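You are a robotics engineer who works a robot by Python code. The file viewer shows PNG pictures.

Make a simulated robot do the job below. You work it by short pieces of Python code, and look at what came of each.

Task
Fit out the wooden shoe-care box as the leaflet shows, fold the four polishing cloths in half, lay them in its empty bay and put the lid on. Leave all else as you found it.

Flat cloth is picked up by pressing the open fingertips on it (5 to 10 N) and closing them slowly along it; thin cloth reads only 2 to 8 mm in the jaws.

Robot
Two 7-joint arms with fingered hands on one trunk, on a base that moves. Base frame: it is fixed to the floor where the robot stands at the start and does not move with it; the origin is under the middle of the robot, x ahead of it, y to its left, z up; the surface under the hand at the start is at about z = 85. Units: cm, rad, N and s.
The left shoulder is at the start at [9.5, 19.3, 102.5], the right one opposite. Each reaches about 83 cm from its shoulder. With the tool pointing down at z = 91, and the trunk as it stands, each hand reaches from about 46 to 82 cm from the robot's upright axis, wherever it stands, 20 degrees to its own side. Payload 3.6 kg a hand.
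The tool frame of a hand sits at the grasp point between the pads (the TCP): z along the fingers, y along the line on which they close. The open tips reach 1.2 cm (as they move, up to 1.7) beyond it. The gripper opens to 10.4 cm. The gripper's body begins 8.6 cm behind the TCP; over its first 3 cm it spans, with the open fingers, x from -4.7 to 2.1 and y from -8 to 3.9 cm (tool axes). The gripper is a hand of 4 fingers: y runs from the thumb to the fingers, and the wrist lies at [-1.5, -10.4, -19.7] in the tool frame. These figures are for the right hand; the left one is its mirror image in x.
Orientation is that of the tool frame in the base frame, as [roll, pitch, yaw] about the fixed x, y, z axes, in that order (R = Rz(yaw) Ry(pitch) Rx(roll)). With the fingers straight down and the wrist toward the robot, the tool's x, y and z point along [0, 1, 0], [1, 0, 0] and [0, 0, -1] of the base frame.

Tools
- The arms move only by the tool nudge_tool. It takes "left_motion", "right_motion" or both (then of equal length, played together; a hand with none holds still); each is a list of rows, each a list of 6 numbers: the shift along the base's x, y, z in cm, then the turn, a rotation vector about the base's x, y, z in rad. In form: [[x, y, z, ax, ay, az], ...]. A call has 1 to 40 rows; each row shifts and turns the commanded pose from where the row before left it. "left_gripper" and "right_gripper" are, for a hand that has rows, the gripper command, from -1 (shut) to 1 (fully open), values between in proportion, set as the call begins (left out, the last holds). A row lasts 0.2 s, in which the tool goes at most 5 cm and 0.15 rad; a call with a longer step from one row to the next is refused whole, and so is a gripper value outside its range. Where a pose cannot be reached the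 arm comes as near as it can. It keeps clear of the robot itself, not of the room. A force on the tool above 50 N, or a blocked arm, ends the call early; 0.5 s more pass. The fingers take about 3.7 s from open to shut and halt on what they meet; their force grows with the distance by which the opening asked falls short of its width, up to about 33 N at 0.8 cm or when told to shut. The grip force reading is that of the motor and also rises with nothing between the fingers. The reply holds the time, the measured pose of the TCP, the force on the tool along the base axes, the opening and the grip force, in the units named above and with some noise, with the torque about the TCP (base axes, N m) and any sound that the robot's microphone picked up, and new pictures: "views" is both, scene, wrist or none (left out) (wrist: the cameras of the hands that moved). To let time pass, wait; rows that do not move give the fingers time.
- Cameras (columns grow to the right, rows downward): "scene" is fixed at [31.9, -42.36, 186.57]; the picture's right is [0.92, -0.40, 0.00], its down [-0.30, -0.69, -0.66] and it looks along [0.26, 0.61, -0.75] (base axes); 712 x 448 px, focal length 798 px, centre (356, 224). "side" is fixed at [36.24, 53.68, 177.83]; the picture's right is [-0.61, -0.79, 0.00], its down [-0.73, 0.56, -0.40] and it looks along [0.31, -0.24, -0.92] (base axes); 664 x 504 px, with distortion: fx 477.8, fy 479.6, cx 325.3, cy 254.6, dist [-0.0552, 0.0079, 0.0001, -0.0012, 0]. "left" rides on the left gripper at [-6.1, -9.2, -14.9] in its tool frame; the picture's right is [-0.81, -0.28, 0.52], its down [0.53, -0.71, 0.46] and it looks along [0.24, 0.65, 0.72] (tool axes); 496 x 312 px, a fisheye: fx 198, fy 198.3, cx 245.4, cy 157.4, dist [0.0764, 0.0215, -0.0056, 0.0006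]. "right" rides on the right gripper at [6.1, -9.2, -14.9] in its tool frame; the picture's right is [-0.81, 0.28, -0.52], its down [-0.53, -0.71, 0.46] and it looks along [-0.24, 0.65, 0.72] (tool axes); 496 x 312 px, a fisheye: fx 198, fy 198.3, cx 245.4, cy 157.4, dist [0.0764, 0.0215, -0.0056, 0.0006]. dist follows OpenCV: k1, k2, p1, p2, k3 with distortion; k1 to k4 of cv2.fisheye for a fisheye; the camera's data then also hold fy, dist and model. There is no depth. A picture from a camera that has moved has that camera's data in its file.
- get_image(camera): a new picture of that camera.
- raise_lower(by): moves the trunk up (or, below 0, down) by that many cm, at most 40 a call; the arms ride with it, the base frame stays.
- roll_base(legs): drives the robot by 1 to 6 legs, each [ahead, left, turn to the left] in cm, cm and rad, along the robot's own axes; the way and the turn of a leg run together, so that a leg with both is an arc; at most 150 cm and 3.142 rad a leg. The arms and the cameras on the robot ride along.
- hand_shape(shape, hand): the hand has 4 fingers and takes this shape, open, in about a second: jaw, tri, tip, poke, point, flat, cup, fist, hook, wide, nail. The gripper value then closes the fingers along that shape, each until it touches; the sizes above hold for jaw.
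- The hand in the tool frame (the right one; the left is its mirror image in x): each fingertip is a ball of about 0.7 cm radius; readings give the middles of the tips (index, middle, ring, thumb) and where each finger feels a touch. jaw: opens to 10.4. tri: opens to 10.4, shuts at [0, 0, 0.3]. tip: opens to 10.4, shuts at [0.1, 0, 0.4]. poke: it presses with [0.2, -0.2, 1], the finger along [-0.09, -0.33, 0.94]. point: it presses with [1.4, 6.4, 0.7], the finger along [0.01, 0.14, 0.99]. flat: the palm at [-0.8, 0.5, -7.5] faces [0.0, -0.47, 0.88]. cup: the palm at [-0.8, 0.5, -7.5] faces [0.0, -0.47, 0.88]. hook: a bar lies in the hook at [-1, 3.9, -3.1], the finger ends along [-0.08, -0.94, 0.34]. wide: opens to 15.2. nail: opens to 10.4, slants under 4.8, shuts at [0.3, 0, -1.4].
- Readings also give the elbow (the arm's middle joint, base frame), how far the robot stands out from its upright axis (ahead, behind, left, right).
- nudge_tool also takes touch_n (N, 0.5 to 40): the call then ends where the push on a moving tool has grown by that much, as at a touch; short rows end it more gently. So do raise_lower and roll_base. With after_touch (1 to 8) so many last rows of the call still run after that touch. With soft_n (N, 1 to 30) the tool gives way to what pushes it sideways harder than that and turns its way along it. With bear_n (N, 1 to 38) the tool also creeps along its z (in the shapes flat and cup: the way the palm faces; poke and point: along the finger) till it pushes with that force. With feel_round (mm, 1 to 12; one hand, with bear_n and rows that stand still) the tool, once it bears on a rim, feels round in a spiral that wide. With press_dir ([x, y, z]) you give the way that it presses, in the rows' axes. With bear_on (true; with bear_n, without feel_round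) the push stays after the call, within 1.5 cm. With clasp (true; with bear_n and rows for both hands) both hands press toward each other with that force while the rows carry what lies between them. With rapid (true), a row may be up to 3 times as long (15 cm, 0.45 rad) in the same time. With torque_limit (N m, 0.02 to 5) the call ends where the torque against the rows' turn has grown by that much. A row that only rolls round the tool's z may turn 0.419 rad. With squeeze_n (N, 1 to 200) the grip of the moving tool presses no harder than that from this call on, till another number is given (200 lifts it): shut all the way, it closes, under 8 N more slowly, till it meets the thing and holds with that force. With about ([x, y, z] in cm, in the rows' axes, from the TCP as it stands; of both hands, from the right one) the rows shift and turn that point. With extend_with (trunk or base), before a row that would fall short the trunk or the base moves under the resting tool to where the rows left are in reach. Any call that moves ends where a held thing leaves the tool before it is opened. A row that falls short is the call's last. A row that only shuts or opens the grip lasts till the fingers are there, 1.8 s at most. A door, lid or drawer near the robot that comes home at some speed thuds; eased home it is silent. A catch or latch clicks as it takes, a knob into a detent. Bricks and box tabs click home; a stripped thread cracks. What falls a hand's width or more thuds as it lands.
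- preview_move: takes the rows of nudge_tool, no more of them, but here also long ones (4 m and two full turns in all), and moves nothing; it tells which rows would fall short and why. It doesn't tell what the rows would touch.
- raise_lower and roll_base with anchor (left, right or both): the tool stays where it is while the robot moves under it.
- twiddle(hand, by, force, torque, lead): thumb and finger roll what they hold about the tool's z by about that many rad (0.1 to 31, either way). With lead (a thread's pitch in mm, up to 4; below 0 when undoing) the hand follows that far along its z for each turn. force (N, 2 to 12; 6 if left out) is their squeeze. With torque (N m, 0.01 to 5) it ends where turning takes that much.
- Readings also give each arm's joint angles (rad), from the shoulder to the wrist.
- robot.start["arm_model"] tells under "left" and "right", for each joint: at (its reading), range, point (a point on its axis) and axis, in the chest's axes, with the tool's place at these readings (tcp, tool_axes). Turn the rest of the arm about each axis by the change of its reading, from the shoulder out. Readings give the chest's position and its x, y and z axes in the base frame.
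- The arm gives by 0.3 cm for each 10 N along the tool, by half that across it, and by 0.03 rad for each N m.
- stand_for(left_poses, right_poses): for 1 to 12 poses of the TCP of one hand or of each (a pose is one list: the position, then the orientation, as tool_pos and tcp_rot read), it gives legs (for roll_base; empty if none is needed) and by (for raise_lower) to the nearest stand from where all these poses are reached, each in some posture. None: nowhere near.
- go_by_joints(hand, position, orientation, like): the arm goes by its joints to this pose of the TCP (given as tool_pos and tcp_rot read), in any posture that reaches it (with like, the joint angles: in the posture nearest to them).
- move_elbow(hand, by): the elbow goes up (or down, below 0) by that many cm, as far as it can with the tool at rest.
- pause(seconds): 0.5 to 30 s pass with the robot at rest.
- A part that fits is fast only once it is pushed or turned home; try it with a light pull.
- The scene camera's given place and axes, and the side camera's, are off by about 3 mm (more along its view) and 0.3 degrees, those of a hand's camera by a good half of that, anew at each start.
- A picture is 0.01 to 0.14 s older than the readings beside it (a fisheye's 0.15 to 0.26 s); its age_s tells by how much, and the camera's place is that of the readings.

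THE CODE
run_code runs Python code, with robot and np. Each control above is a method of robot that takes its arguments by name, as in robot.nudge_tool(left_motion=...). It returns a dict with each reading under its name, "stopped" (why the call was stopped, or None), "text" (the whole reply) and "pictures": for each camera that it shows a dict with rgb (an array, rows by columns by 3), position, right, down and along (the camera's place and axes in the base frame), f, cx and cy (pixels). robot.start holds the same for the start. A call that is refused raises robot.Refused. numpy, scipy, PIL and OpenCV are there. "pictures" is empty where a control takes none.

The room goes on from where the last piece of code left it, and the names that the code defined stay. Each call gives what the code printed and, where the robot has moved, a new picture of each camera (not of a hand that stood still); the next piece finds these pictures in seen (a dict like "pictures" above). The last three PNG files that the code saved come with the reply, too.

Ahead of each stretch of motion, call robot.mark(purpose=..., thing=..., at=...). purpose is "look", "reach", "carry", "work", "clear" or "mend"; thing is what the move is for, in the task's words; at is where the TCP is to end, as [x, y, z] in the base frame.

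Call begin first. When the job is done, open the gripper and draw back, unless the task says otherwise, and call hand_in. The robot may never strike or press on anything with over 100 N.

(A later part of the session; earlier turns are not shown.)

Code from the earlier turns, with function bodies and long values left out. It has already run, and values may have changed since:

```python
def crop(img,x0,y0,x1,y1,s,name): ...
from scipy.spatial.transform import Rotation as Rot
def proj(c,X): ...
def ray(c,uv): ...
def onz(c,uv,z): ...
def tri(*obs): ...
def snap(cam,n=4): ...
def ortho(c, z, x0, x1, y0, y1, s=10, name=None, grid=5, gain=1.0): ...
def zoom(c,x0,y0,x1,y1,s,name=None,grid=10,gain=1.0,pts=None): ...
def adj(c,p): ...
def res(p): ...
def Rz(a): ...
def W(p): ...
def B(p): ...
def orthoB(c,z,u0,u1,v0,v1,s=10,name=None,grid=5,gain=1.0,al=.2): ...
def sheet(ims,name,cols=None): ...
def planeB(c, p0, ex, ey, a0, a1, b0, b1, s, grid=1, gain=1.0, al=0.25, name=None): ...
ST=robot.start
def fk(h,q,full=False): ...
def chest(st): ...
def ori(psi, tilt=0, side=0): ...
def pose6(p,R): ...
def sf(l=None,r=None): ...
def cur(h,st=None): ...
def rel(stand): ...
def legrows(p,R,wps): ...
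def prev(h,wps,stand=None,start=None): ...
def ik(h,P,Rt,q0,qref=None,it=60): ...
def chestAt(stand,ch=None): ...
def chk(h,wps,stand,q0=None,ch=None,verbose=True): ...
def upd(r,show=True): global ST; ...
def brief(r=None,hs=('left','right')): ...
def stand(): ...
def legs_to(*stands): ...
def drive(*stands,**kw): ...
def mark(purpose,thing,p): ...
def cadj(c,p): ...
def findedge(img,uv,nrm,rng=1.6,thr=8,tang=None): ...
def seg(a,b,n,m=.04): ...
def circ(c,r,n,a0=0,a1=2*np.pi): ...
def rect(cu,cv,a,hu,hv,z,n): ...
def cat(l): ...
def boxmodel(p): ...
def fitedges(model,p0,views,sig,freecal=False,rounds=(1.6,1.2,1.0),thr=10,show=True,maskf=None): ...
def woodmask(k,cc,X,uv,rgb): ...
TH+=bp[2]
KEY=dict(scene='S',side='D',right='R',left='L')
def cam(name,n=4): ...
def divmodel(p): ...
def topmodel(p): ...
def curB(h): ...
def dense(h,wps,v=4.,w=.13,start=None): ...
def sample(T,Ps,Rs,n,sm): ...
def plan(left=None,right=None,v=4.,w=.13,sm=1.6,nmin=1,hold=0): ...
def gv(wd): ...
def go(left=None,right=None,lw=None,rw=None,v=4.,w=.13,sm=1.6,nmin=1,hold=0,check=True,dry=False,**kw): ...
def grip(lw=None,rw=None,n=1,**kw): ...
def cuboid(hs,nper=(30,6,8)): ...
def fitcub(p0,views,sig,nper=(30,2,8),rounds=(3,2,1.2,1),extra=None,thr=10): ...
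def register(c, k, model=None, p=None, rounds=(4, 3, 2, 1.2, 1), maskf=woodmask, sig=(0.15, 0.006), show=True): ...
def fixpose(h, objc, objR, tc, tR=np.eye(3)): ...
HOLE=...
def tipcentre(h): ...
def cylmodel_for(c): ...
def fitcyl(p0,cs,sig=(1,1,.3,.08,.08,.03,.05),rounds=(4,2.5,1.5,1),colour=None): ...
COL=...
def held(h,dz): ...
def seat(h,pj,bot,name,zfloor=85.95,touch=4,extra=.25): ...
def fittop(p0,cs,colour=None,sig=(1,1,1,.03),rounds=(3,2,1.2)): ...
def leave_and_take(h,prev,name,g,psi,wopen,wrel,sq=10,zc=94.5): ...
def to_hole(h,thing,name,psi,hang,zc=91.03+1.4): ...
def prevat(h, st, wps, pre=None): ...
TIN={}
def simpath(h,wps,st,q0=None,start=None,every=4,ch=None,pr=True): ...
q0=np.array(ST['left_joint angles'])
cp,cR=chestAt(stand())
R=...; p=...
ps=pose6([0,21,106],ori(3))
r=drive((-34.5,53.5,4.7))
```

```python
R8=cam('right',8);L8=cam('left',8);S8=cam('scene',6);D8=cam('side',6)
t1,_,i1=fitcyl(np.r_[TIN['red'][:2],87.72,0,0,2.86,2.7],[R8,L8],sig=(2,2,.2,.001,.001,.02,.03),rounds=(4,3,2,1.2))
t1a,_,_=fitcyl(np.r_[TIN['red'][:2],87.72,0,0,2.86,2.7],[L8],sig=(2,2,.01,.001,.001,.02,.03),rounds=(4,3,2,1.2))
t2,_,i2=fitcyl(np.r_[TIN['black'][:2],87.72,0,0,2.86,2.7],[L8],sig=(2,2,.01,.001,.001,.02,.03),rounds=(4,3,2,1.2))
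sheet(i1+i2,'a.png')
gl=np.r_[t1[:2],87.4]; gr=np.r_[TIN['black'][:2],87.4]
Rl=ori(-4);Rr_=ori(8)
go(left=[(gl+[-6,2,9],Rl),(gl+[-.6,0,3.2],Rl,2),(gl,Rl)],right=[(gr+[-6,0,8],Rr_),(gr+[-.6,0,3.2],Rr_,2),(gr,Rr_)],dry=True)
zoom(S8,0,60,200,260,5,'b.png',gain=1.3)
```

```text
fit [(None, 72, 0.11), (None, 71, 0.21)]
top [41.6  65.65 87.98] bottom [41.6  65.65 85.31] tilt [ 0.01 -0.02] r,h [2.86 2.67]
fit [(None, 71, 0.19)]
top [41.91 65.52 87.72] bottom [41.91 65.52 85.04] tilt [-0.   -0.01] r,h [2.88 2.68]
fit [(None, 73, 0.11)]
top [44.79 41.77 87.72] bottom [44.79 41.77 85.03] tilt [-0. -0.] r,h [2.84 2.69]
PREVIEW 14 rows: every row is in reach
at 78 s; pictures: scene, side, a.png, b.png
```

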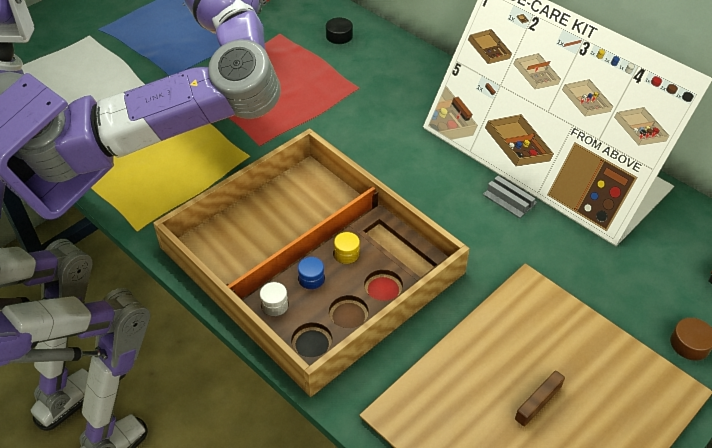

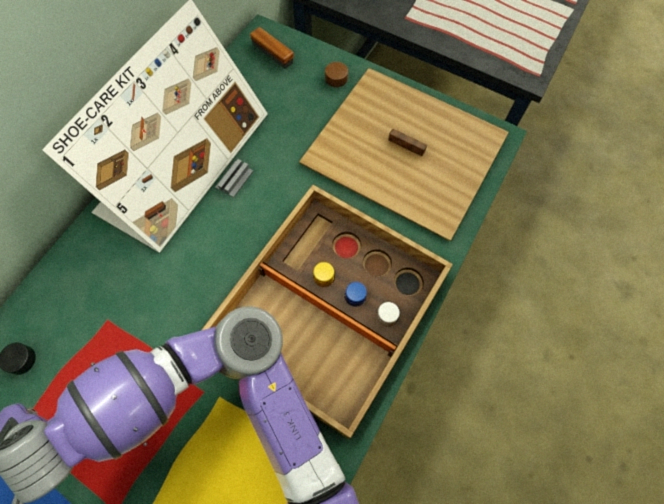

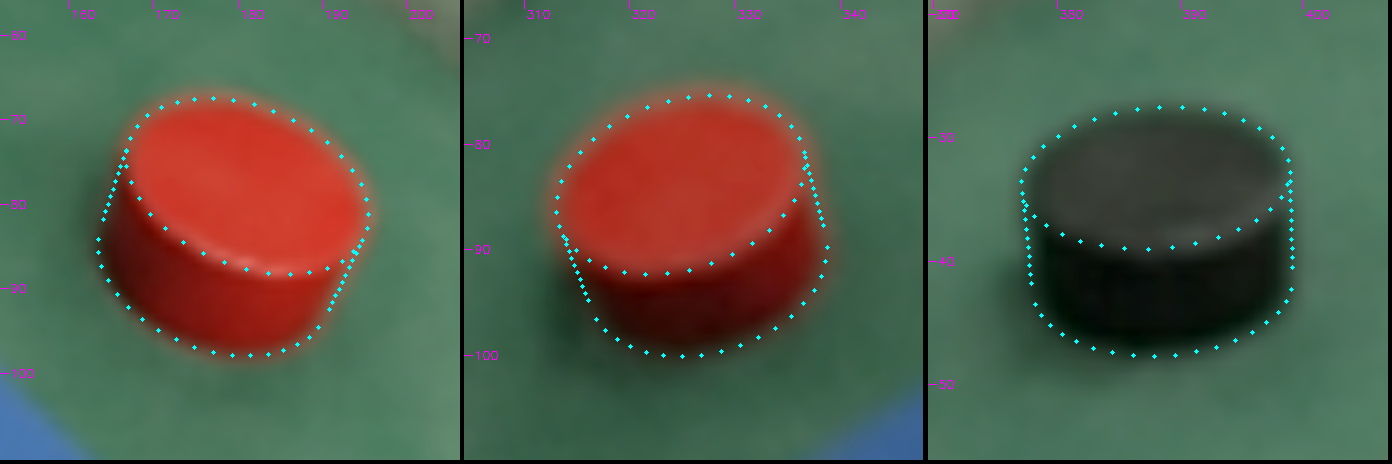

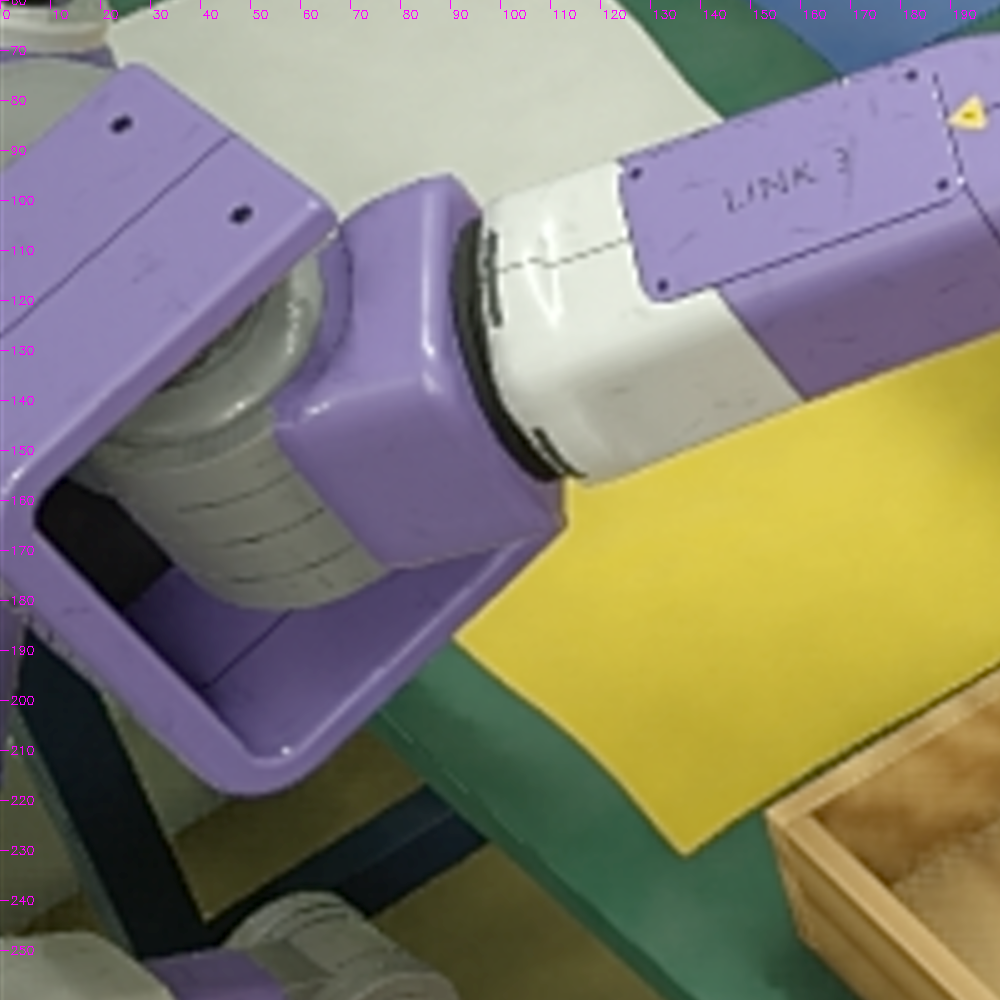

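```python
gl=np.r_[41.7,65.7,87.4]
go(left=[(gl+[-6,2,9],Rl),(gl+[-.6,0,3.2],Rl,2.5)],right=[(gr+[-6,0,8],Rr_),(gr+[-.6,0,3.2],Rr_,2.5)],lw=8,rw=8)
R9=cam('right',6);L9=cam('left',6)
COL['black']=lambda c:(c[:,1]<1.12*c[:,0]+4)&(c.max(1)<110)
t1,_,i1=fitcyl(np.r_[gl[:2],87.72,0,0,2.86,2.7],[L9],sig=(2,2,.01,.001,.001,.03,.03),rounds=(5,3,2,1.2),colour=COL['red'])
t2,_,i2=fitcyl(np.r_[gr[:2],87.72,0,0,2.86,2.7],[R9],sig=(2,2,.01,.001,.001,.03,.03),rounds=(5,3,2,1.2),colour=COL['black'])
sheet(i1+i2,'a.png')
```

```text
t 81.0 stopped: None
  | left joints allow a turn about the tool's z of: [0.524, -0.698] | right joints allow a turn about the tool's z of: [0.698, -0.349]
  l B[41.02 65.77 90.55] psi -4.1 z[-0.004, -0.003, -1.0] F[-0.32 -0.31  0.1 ] M[ 0.04 -0.04  0.02] w 7.88 ff 0.0 q[ 2.26  0.2  -1.35  0.76  1.19 -1.17  0.41] elb[  4.  78. 105.]
  r B[44.18 42.32 90.57] psi 8.4 z[-0.004, -0.001, -1.0] F[-0.38 -0.18 -0.2 ] M[ 0.03 -0.05  0.01] w 8.03 ff 0.0 q[ 2.29  0.34 -1.43  0.74  1.27 -1.13  0.38] elb[  8.  28. 106.]
fit [(None, 66, 0.11)]
top [41.71 65.86 87.72] bottom [41.71 65.86 85.02] tilt [ 0.01 -0.01] r,h [2.92 2.7 ]
fit [(None, 47, 0.19)]
top [44.75 42.24 87.72] bottom [44.75 42.24 85.02] tilt [ 0.01 -0.  ] r,h [2.86 2.7 ]
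at 81 s; pictures: scene, right, left, side, a.png
```

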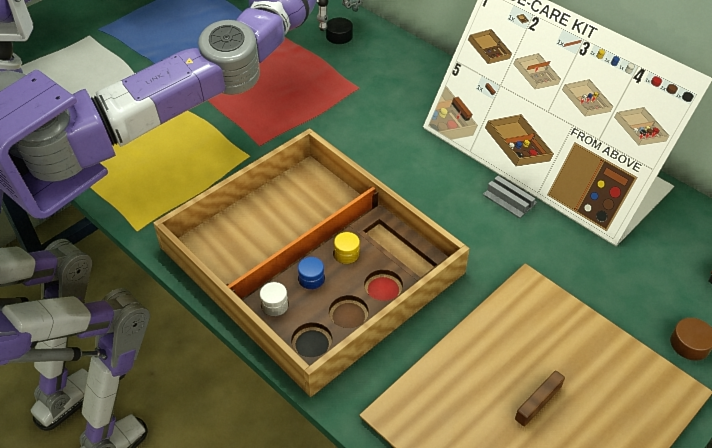

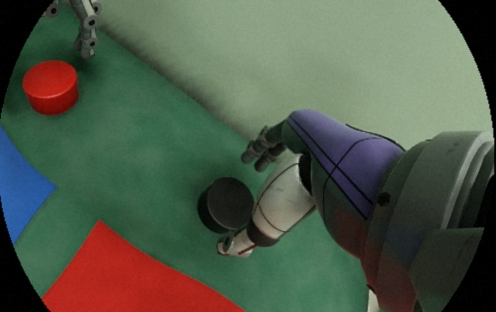

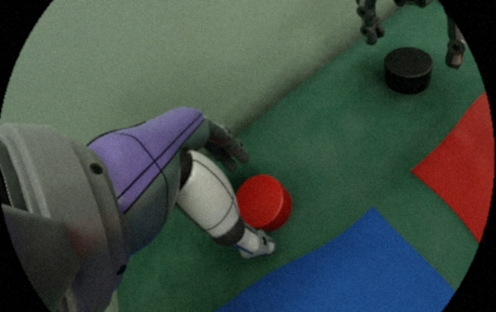

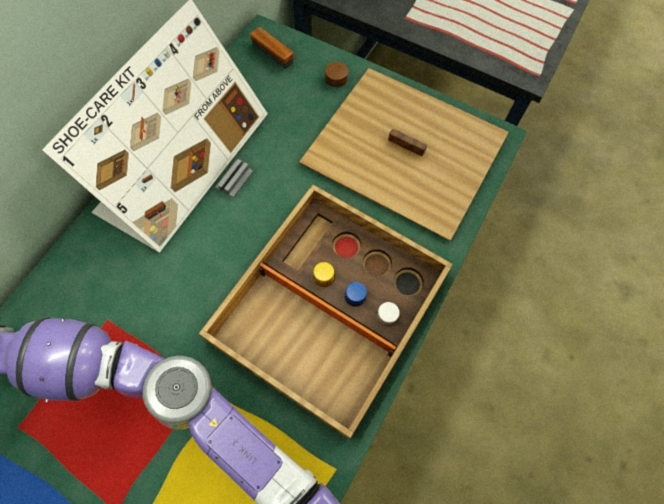

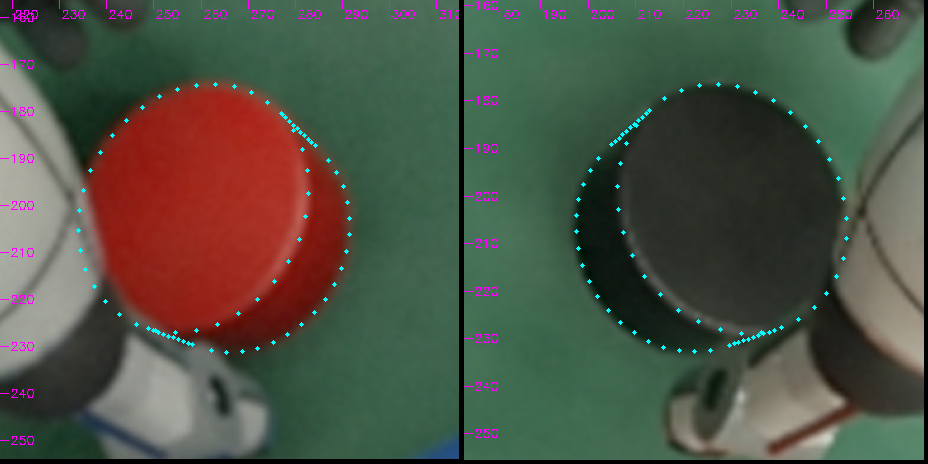

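```python
gl=np.r_[t1[:2],87.3]+[.1,0,0]; gr=np.r_[t2[:2],87.3]+[.1,0,0]
go(left=[(gl+[0,0,1.5],Rl),(gl,Rl)],right=[(gr+[0,0,1.5],Rr_),(gr,Rr_)],v=1.3,sm=1)
r=grip(lw=0,rw=0,squeeze_n=12); print(r['left_fingertips'],r['right_fingertips'],tipcentre('left'),tipcentre('right'))
```

```text
t 82.1 stopped: None
  | left joints allow a turn about the tool's z of: [0.349, -0.698] | right joints allow a turn about the tool's z of: [0.698, -0.349]
  l B[41.9  65.9  87.34] psi -4.1 z[0.004, 0.005, -1.0] F[0.22 0.03 0.  ] M[-0.    0.02  0.  ] w 7.88 ff 0.1 q[ 2.2   0.18 -1.36  0.71  1.16 -1.1   0.39] elb[  4.  77. 104.]
  r B[44.86 42.25 87.35] psi 7.9 z[-0.004, -0.0, -1.0] F[-0.41  0.04  0.  ] M[ 0.   -0.05 -0.01] w 8.03 ff 0.1 q[ 2.23  0.32 -1.43  0.7   1.25 -1.08  0.38] elb[  8.  29. 104.]
t 84.4 stopped: None
  | left_mean force: [0.13, -0.1, 0.04] | left_touch: [[-0.69, 2.82, 0.46], [0.7, 2.72, 0.43], -, [-0.15, -2.81, 0.29]] | right_mean force: [-0.33, 0.03, -0.04] | right_touch: [[0.83, 2.5, 0.41], [-0.7, 2.39, 0.4], -, [0.0, -3.13, 0.24]] | left joints allow a turn about the tool's z of: [0.349, -0.698] | right joints allow a turn about the tool's z of: [0.698, -0.349]
  l B[41.9  65.88 87.36] psi -4.1 z[0.002, 0.003, -1.0] F[ 0.31 -0.32 -0.1 ] M[0.03 0.01 0.01] w 4.91 ff 11.6 q[ 2.21  0.18 -1.35  0.71  1.17 -1.1   0.39] elb[  4.  77. 104.]
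  r B[44.86 42.25 87.35] psi 7.9 z[-0.004, -0.0, -1.0] F[-0.09  0.35  0.2 ] M[-0.02 -0.    0.  ] w 4.84 ff 11.5 q[ 2.23  0.32 -1.43  0.7   1.25 -1.08  0.38] elb[  8.  29. 104.]
[[-0.87, 3.23, 0.44], [0.84, 3.15, 0.36], [2.47, -0.59, -6.14], [-0.09, -3.33, 0.25]] [[0.91, 2.91, 0.41], [-0.89, 2.91, 0.4], [-2.5, -0.67, -6.1], [0.01, -3.61, 0.27]] (array([-0.16, -0.01]), np.float64(3.318318730071733)) (array([ 0.01, -0.29]), np.float64(3.3221165644171777))
at 84 s; pictures: scene, right, left, side
```

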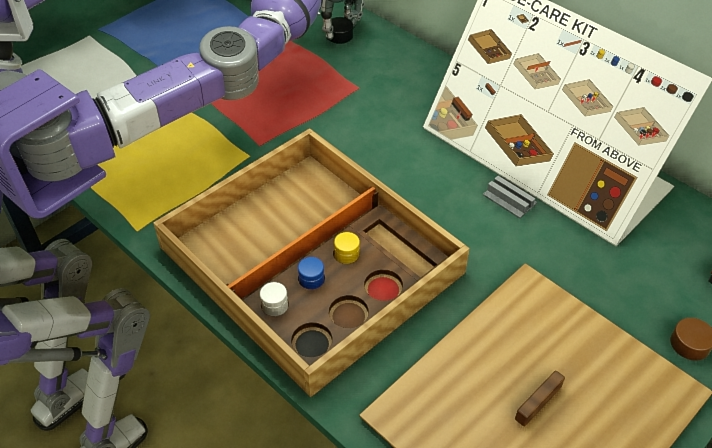

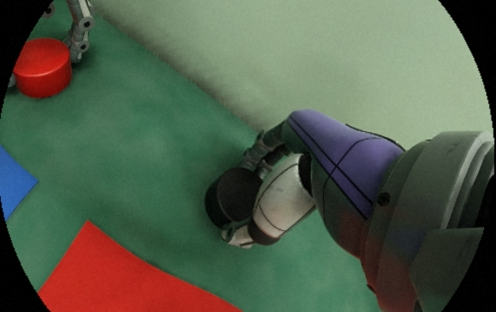

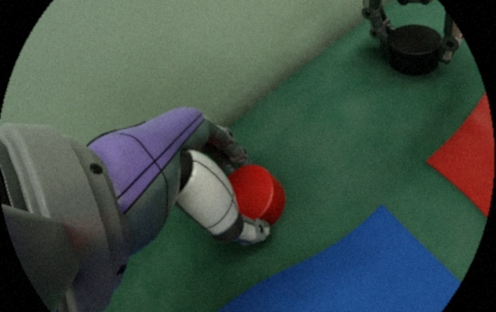

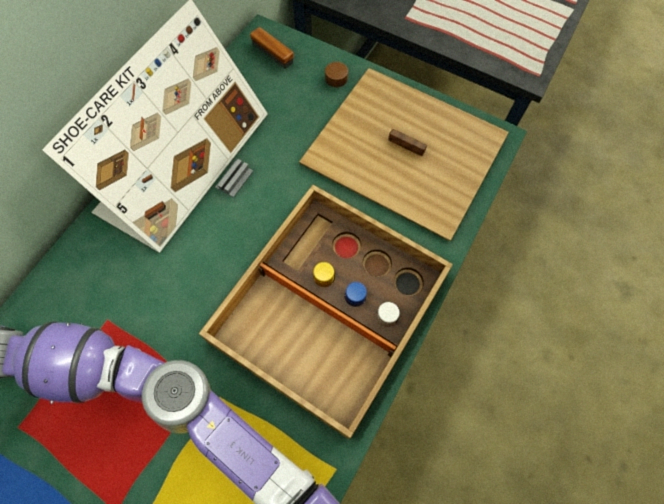

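```python
def fromrob(x,y,z,st=None):
    st=stand() if st is None else st; return np.r_[st[:2],0]+Rz(np.radians(st[2]))@[x,y,z]
def torob(p,st=None):
    st=stand() if st is None else st; return Rz(-np.radians(st[2]))@(np.array(p)-np.r_[st[:2],0])
stP=np.array([-48,-25.4,8.8]); hd=stand()[2]
lrel=torob([4.5,-10,96.5],stP); print(lrel)
pl,Rl=curB('left');pr,Rr_=curB('right')
mark('carry','red and black tins',np.r_[HOLE['red'],88.2])
go(left=[(pl+[-.4,0,3.5],Rl,2),(pl+[-5,-1,8.5],Rl,3.5),(fromrob(*lrel),ori(hd-28-stP[2]))],
   right=[(pr+[-.4,0,3.5],Rr_,2),(pr+[-5,-1,8.5],Rr_,3.5),(fromrob(47,-20,96.5),ori(hd+25))])
print(ST['left_fingertips'],ST['right_fingertips'])
r=drive((-46,22,7),stP)
```

```text
[54.24  7.19 96.5 ]
t 87.3 stopped: None
  | left_touch: [[-0.64, 2.78, 0.32], [0.68, 2.63, 0.43], -, [-0.12, -2.74, 0.32]] | right_touch: [[0.76, 2.51, 0.51], [-0.7, 2.45, 0.41], -, [0.01, -3.15, 0.31]] | left joints allow a turn about the tool's z of: [2.094, -2.967] | right joints allow a turn about the tool's z of: [2.443, -3.316]
  l B[19.11 63.2  96.46] psi -32.0 z[-0.0, -0.003, -1.0] F[-0.12  0.57 -0.5 ] M[-0.07 -0.01 -0.01] w 4.89 ff 11.9 q[ 2.29  0.74 -1.22  1.89  1.43 -1.37  0.53] elb[ -3.  93. 106.]
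  r B[14.18 35.41 96.44] psi 29.6 z[0.008, -0.001, -1.0] F[ 0.06 -0.13 -0.4 ] M[0.01 0.04 0.01] w 4.78 ff 11.9 q[ 2.38  1.25 -1.26  2.22  1.54 -1.36  0.59] elb[ -8.   6. 106.]
[[-0.87, 3.23, 0.44], [0.84, 3.15, 0.36], [2.49, -0.56, -6.68], [-0.09, -3.33, 0.25]] [[0.91, 2.91, 0.41], [-0.89, 2.91, 0.4], [-2.45, -0.49, -6.57], [0.01, -3.61, 0.27]]
t 94.6 stopped: None
  | left_touch: [[-0.67, 2.79, 0.38], [0.71, 2.73, 0.4], -, [0.01, -2.82, 0.31]] | right_touch: [[0.82, 2.42, 0.39], [-0.63, 2.4, 0.42], -, [0.07, -3.1, 0.29]]
  l B[ 5.18 -9.38 96.44] psi -27.4 z[-0.001, -0.004, -1.0] F[-0.26 -0.12 -1.3 ] M[-0.02 -0.07  0.03] w 4.89 ff 12.5 q[ 2.28  0.74 -1.22  1.89  1.43 -1.37  0.53] elb[-20.  18. 106.]
  r B[  2.41 -37.39  96.47] psi 34.0 z[0.005, 0.003, -1.0] F[ 0.   0.  -0.8] M[0.   0.   0.01] w 4.71 ff 11.9 q[ 2.38  1.24 -1.26  2.22  1.55 -1.36  0.59] elb[-18. -69. 106.]
  stand [-46.85 -25.3    9.4 ] chest [29.09, 0.44, 103.88] [60.0, 29.0, 45.0, 55.0]
at 95 s; pictures: scene, right, left, side
```

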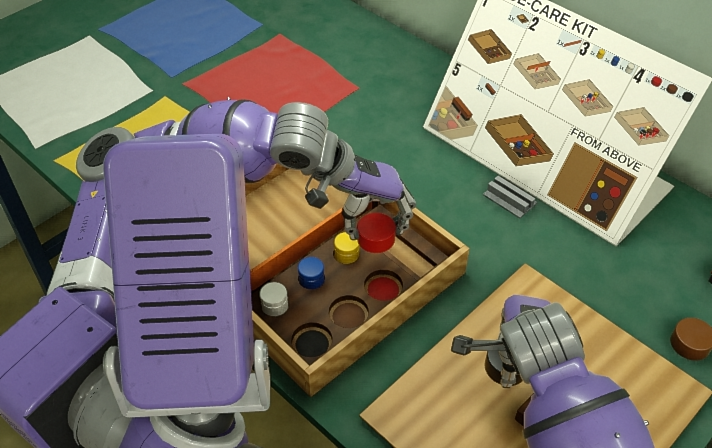

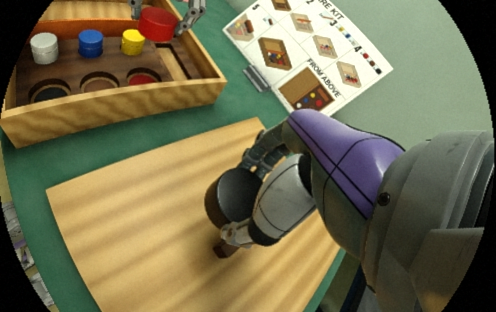

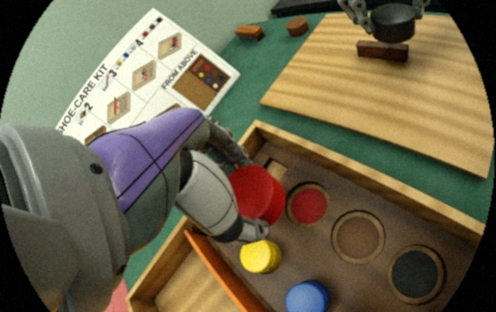

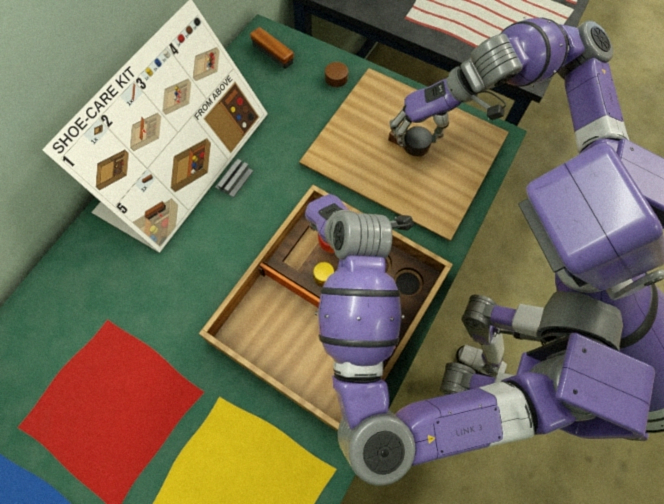

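```python
S10=cam('scene',6);R10=register(snap('right',6),'R');L10=register(snap('left',6),'L')
def handplane(c,h,x=0,s=45,y0=-8,y1=9,z0=-3,z1=10):
    p,R=curB(h); Rb=Rz(-TH)@R
    return planeB(c,p+x*Rb[:,0],Rb[:,1],-Rb[:,2],y0,y1,z0,z1,s,gain=1.4)
sheet([handplane(S10,'left',-.85),handplane(L10,'right',.85),handplane(R10,'left',-.85)],'a.png',2)
pj,bot,ims=fitcyl(np.r_[held('left',.42),0,0,2.86,2.7],[L10,S10,R10],colour=COL['red']); sheet(ims,'b.png'); print(held('left',.42))
```

```text
reg R 209 0.1 [0.17 0.29 0.06] [ 0.09 -0.03  0.11]
reg L 199 0.11 [ 0.05 -0.15  0.3 ] [-0.06  0.08  0.08]
fit [(None, 41, 0.16), (None, 63, 0.4), (None, 60, 0.27)]
top [ 5.35 -9.67 96.87] bottom [ 5.38 -9.67 94.14] tilt [-0.15 -0.52] r,h [2.83 2.72]
[ 5.12 -9.54 96.86]
at 95 s; pictures: a.png, b.png
```

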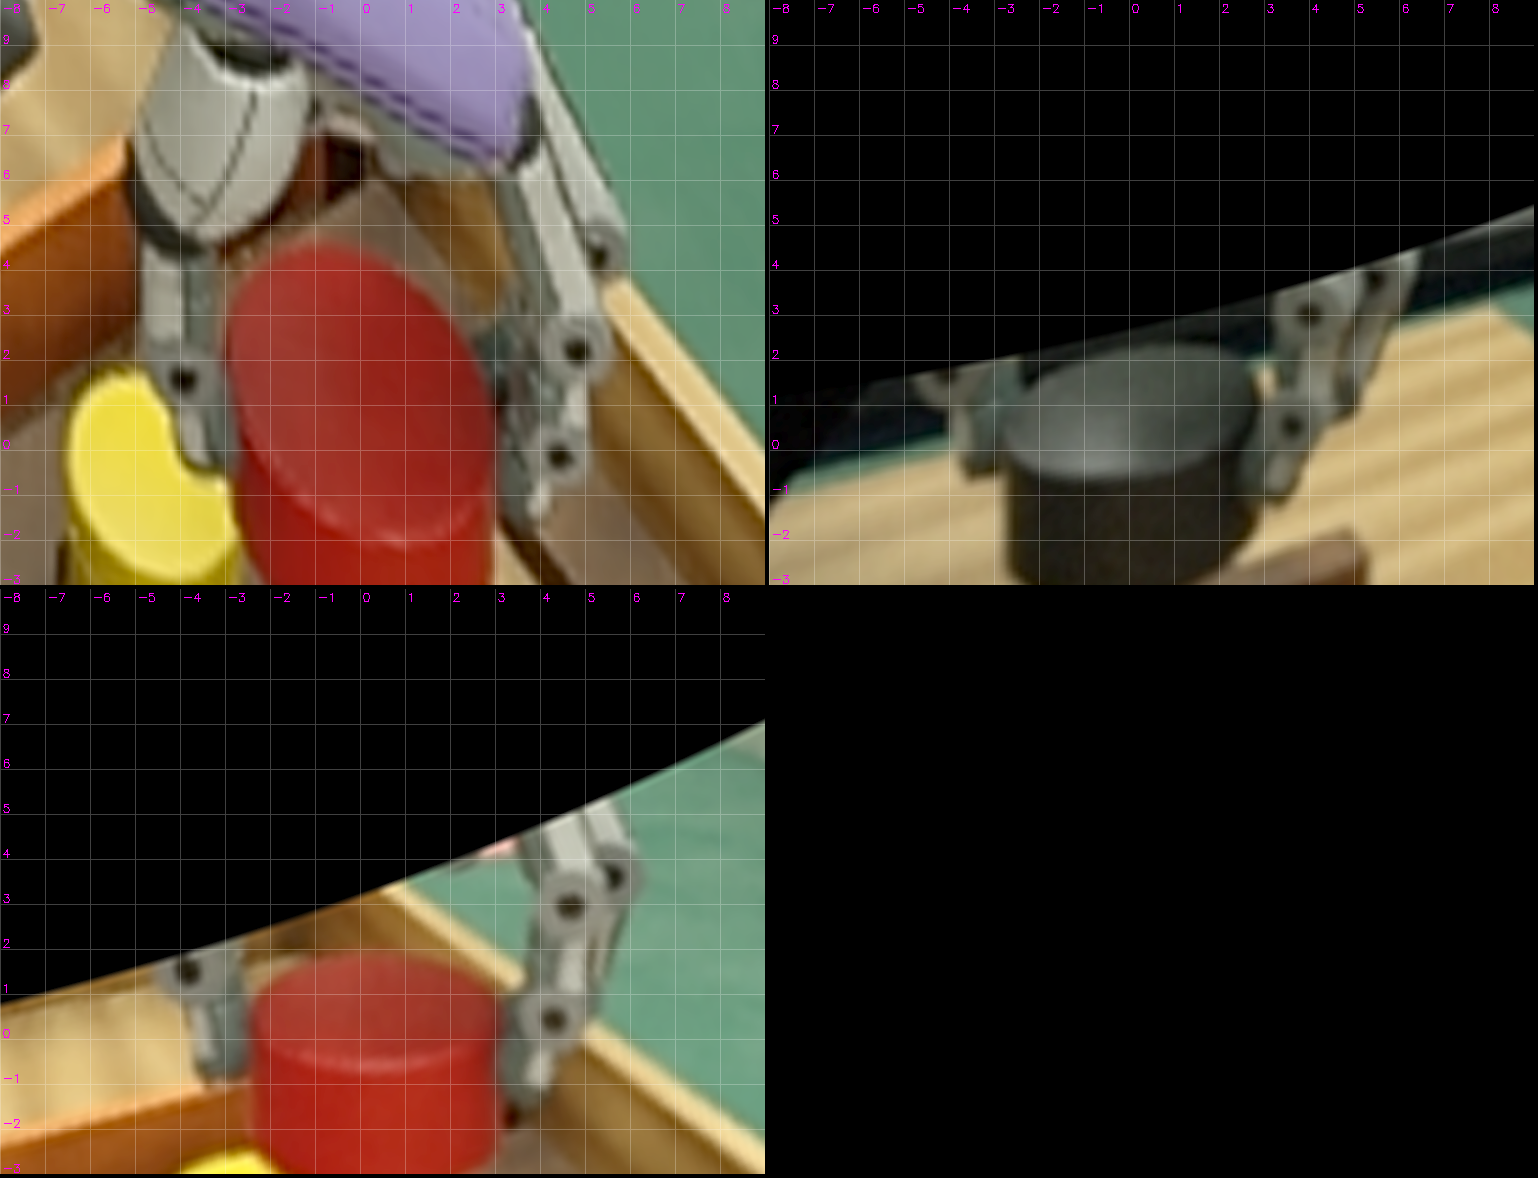

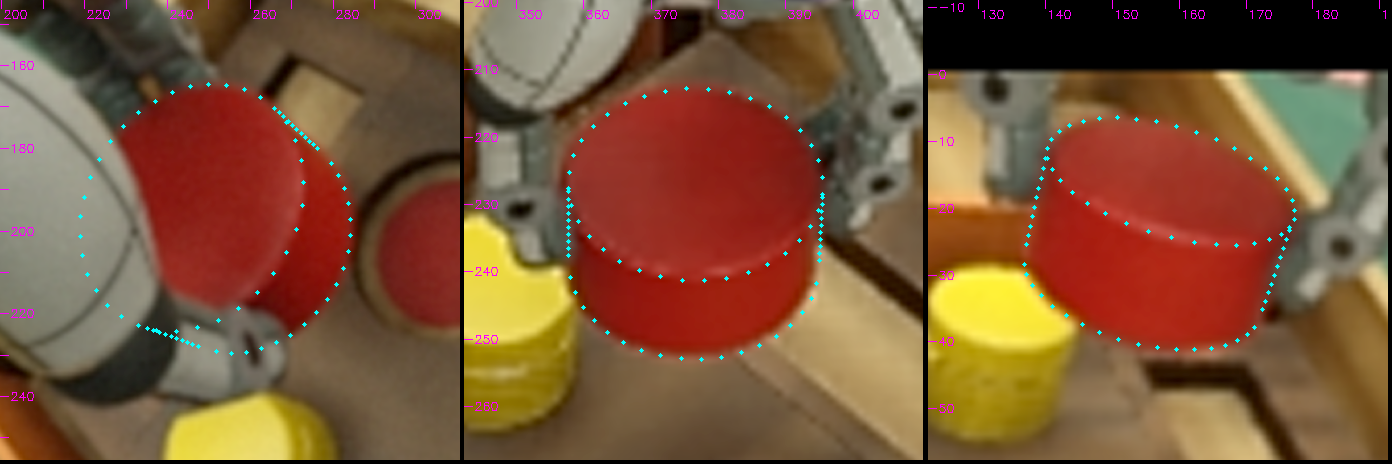

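```python
mark('carry','red tin',np.r_[HOLE['red'],88.2])
oR=Rot.from_rotvec([pj[3],pj[4],0]).as_matrix()
p,R=fixpose('left',bot,oR,np.r_[HOLE['red'],87.6])
go(left=[(p+[0,0,4],R,2.5),(p,R,1.6)])
def look3(h,p0,name):
    cs=[register(snap(h,6),KEY[h]),cam('side',5),cam('scene',5),register(snap('left' if h=='right' else 'right',5),'L' if h=='right' else 'R')]
    return cs
cs=look3('left',None,'red')
pj,bot,ims=fitcyl(np.r_[HOLE['red'],90.3,0,0,2.85,2.7],[cs[0],cs[2],cs[3]],sig=(1,1,.2,.03,.03,.02,.02),rounds=(2.5,1.5,1),colour=COL['red']); sheet(ims,'a.png'); print(HOLE['red'])
```

```text
t 96.3 stopped: None
  | left_touch: [[-0.7, 2.79, 0.38], [0.67, 2.68, 0.36], -, [-0.02, -2.78, 0.27]] | right_touch: [[0.85, 2.43, 0.43], [-0.66, 2.26, 0.44], -, [-0.02, -3.14, 0.36]] | left joints allow a turn about the tool's z of: [3.142, -2.967]
  l B[  3.81 -12.61  89.86] psi -27.3 z[-0.014, -0.003, -1.0] F[ 0.  0. -1.] M[-0.01 -0.01  0.  ] w 4.89 ff 12.1 q[ 2.17  0.71 -1.29  2.01  1.27 -1.31  0.67] elb[-19.  18. 102.]
reg L 140 0.19 [-0.11 -0.1   0.2 ] [0.01 0.14 0.1 ]
reg R 185 0.12 [0.08 0.12 0.06] [ 0.03 -0.    0.04]
fit [(None, 43, 0.11), (None, 68, 0.19), (None, 61, 0.12)]
top [  4.03 -12.78  90.35] bottom [  3.98 -12.81  87.63] tilt [-0.63  1.07] r,h [2.86 2.73]
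[  4.01 -12.84]
at 96 s; pictures: scene, left, side, a.png
```

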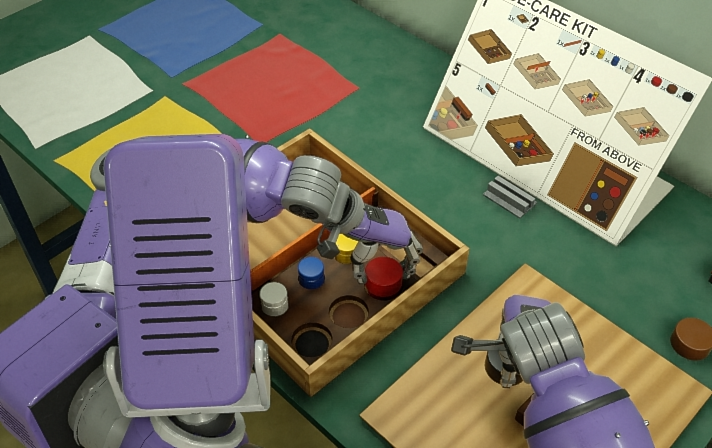

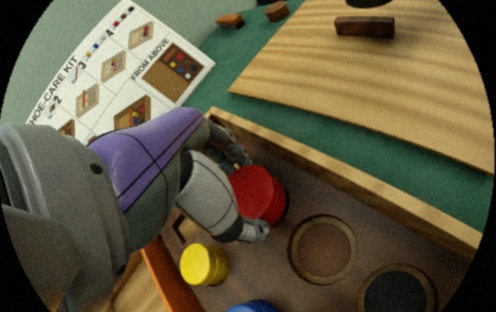

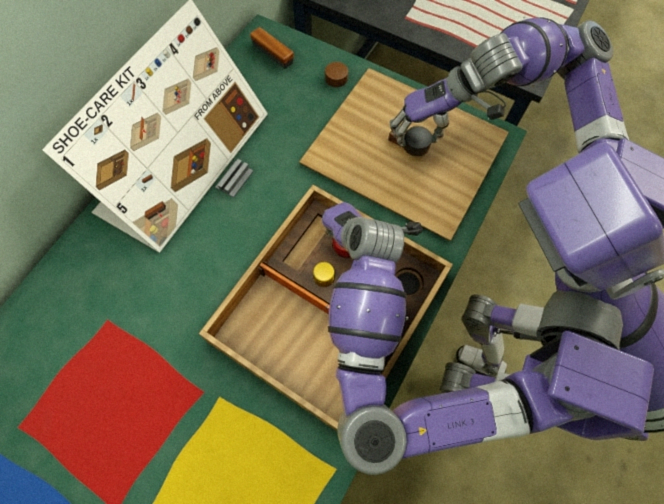

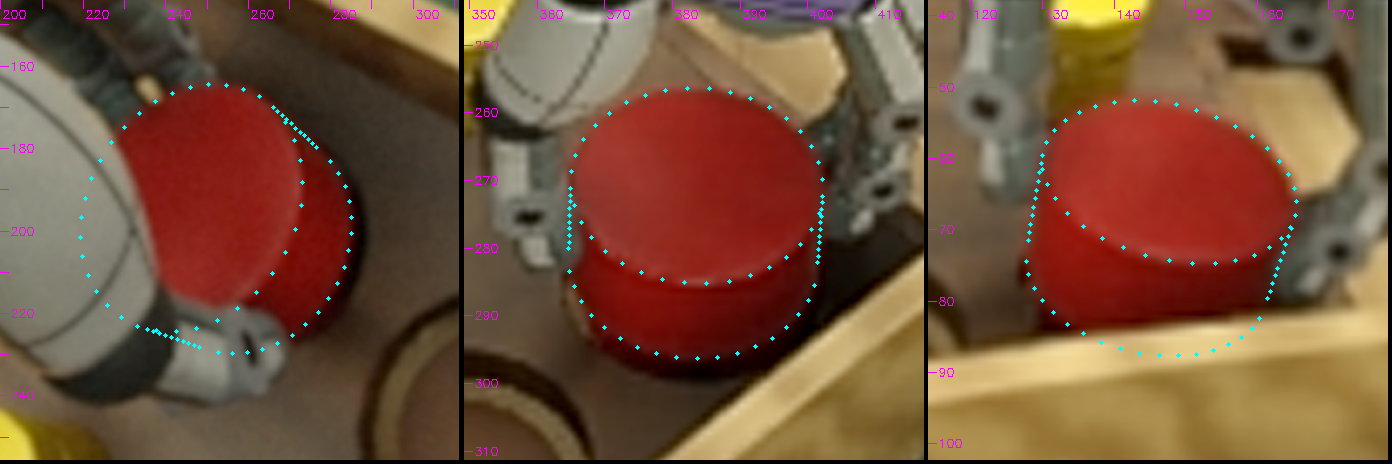

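```python
r=seat('left',pj,bot,'red',zfloor=85.85,extra=.1,touch=5)
cs=look3('left',None,'red')
pt,ims=fittop(np.r_[HOLE['red'],88.6,2.82],[cs[0],cs[2],cs[3]],COL['red']); sheet(ims,'a.png')
```

```text
t 98.0 stopped: stopped in row 5 (left hand): the force on the tool changed by as much as was asked; the commanded pose now lies on the row's line, as far along as the tool got
  | left_touch: [[-0.69, 2.85, 0.51], [0.79, 2.71, 0.51], -, [-0.06, -2.83, 0.31]] | right_touch: [[0.78, 2.53, 0.31], [-0.66, 2.42, 0.42], -, [0.1, -3.15, 0.26]] | left joints allow a turn about the tool's z of: [3.316, -2.967] | stopped in row 5 (left hand): the force on the tool changed by as much as was asked; the commanded pose now lies on the row's line, as far along as the tool got
  l B[  3.85 -12.68  88.36] psi -27.3 z[0.008, 0.012, -1.0] F[-0.09  0.03  0.1 ] M[ 0.01 -0.06  0.02] w 4.89 ff 11.7 q[ 2.15  0.72 -1.32  2.04  1.21 -1.28  0.69] elb[-19.  18. 102.]
expected TCP z 88.08250911651432
reg L 134 0.18 [-0.09 -0.    0.26] [-0.06  0.28  0.09]
reg R 197 0.11 [0.08 0.15 0.09] [ 0.06 -0.01  0.06]
fit [(None, 17, 0.18), (None, 30, 0.18), (None, 28, 0.09)]
top [  3.97 -12.85  88.8    2.84]
at 98 s; pictures: scene, left, side, a.png
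```

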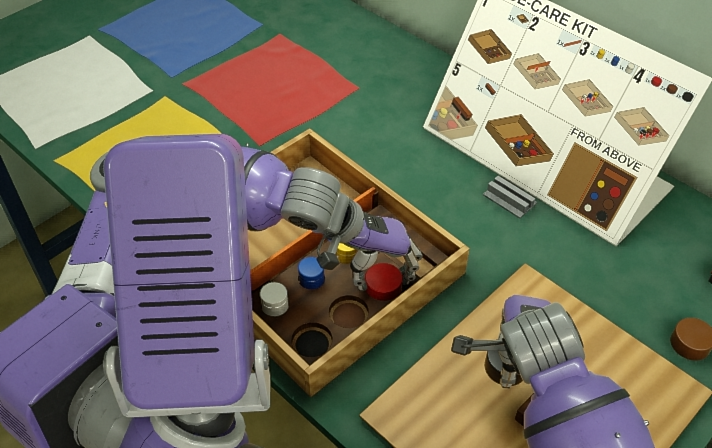

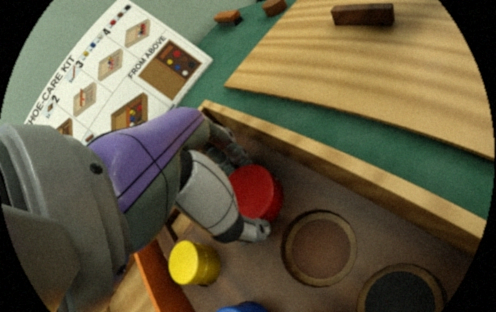

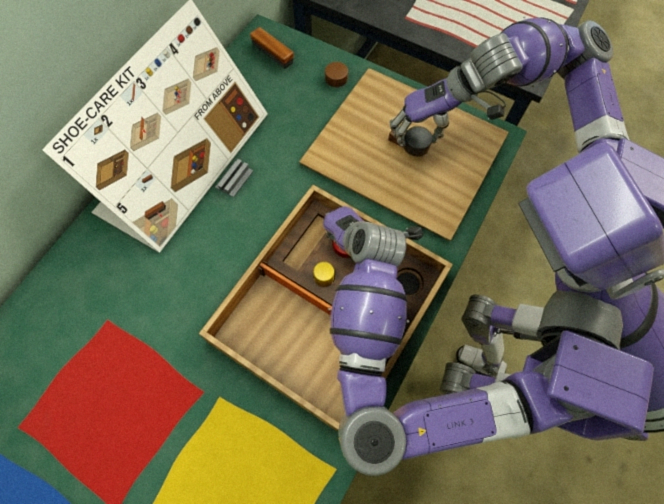

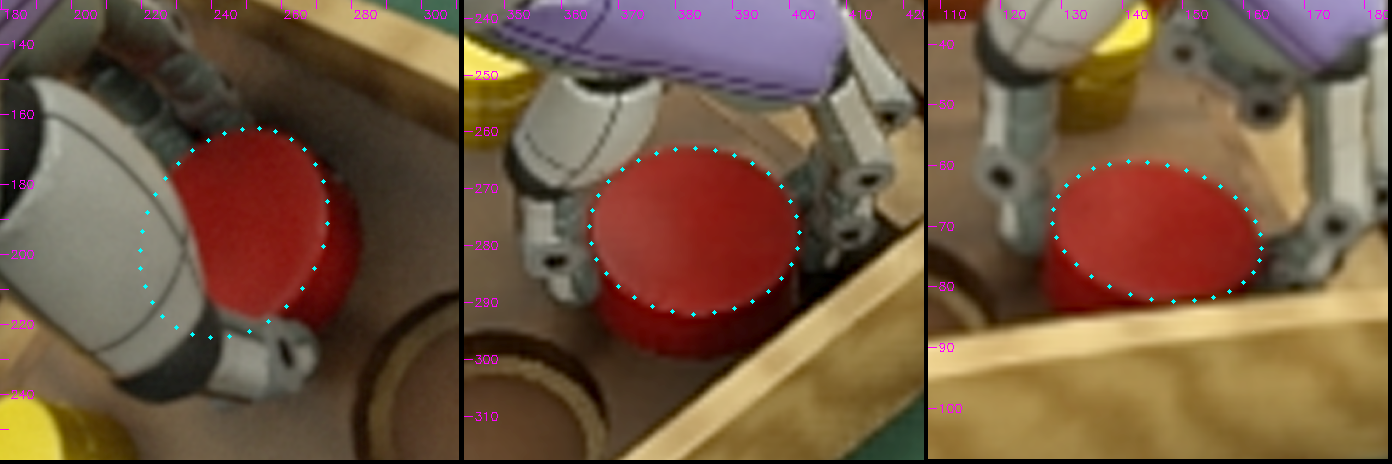

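```python
pl,Rl=curB('left'); mark('clear','red tin',pl+[0,0,5]); grip(lw=6.8)
pr,Rr_=curB('right'); Rj=ori(48); c,_=tipcentre('right')
t=np.r_[HOLE['black'],89.95]-Rz(-TH)@Rj@np.r_[c,0]+[-.1,.05,0]
mark('carry','black tin',t-[0,0,1.7])
wl=[(pl+[0,0,4],Rl,2),(pl+[0,3,8.5],Rl,3),([0,18,100],ori(-5))]
wr=[(pr+[-.3,.3,0],Rr_,.25),(t+[1,-3,6],Rj),(t+[0,0,4.3],Rj,2)]
go(left=wl,right=wr)
cs=look3('right',None,'black')
pt,ims=fittop(np.r_[HOLE['red'],88.6,2.82],cs[1:],COL['red'])
pj,bot,ims=fitcyl(np.r_[held('right',.42),0,0,2.86,2.7],cs,sig=(1,1,.2,.06,.06,.02,.02),rounds=(3,2,1.2),colour=lambda c:(c[:,0]<1.25*c[:,1]+4)&(c.max(1)<110)); sheet(ims,'a.png',2); print(held('right',.42),HOLE['black'])
```

```text
t 99.5 stopped: None
  | left_mean force: [-0.23, 0.04, 0.45] | right_mean force: [-0.13, -0.21, -0.56] | right_touch: [[0.81, 2.44, 0.37], [-0.76, 2.33, 0.4], -, [-0.02, -3.09, 0.33]] | left joints allow a turn about the tool's z of: [3.316, -2.967]
  l B[  3.86 -12.67  88.37] psi -27.3 z[0.008, 0.012, -1.0] F[0.03 0.09 0.3 ] M[-0.01 -0.03  0.  ] w 6.89 ff 0.1 q[ 2.15  0.72 -1.32  2.04  1.21 -1.28  0.69] elb[-19.  18. 102.]
t 102.6 stopped: None
  | right_touch: [[0.66, 2.53, 0.51], [-0.73, 2.41, 0.38], -, [0.06, -3.12, 0.26]] | left joints allow a turn about the tool's z of: [1.396, -2.094] | right joints allow a turn about the tool's z of: [2.094, -3.84]
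  l B[ 0.03 18.06 99.89] psi -5.1 z[0.001, -0.002, -1.0] F[-0.2  -0.57 -0.3 ] M[ 0.06 -0.04  0.04] w 6.86 ff 0.1 q[ 2.26  1.28 -1.08  1.75  1.54 -1.47  0.22] elb[-34.  26. 105.]
  r B[-10.76 -12.57  94.24] psi 48.1 z[-0.003, 0.0, -1.0] F[-0.01 -0.32 -0.5 ] M[0.03 0.02 0.02] w 4.71 ff 11.8 q[ 2.47  0.41 -1.36  2.3   1.34 -1.44  1.27] elb[ -5. -48. 111.]
reg R 190 0.18 [ 0.06  0.09 -0.05] [ 0.09  0.07 -0.02]
reg L 194 0.11 [ 0.06 -0.22  0.24] [-0.12  0.23  0.22]
fit [(None, 29, 0.08), (None, 29, 0.11)]
top [  3.92 -12.83  88.63   2.87]
fit [(None, 28, 0.21), (None, 35, 0.21), (None, 28, 0.37)]
top [-10.76 -12.7   94.63] bottom [-10.75 -12.67  91.92] tilt [ 0.47 -0.22] r,h [2.87 2.71]
[-10.85 -12.92  94.66] [-10.83 -12.84]
at 103 s; pictures: scene, right, left, side, a.png
```

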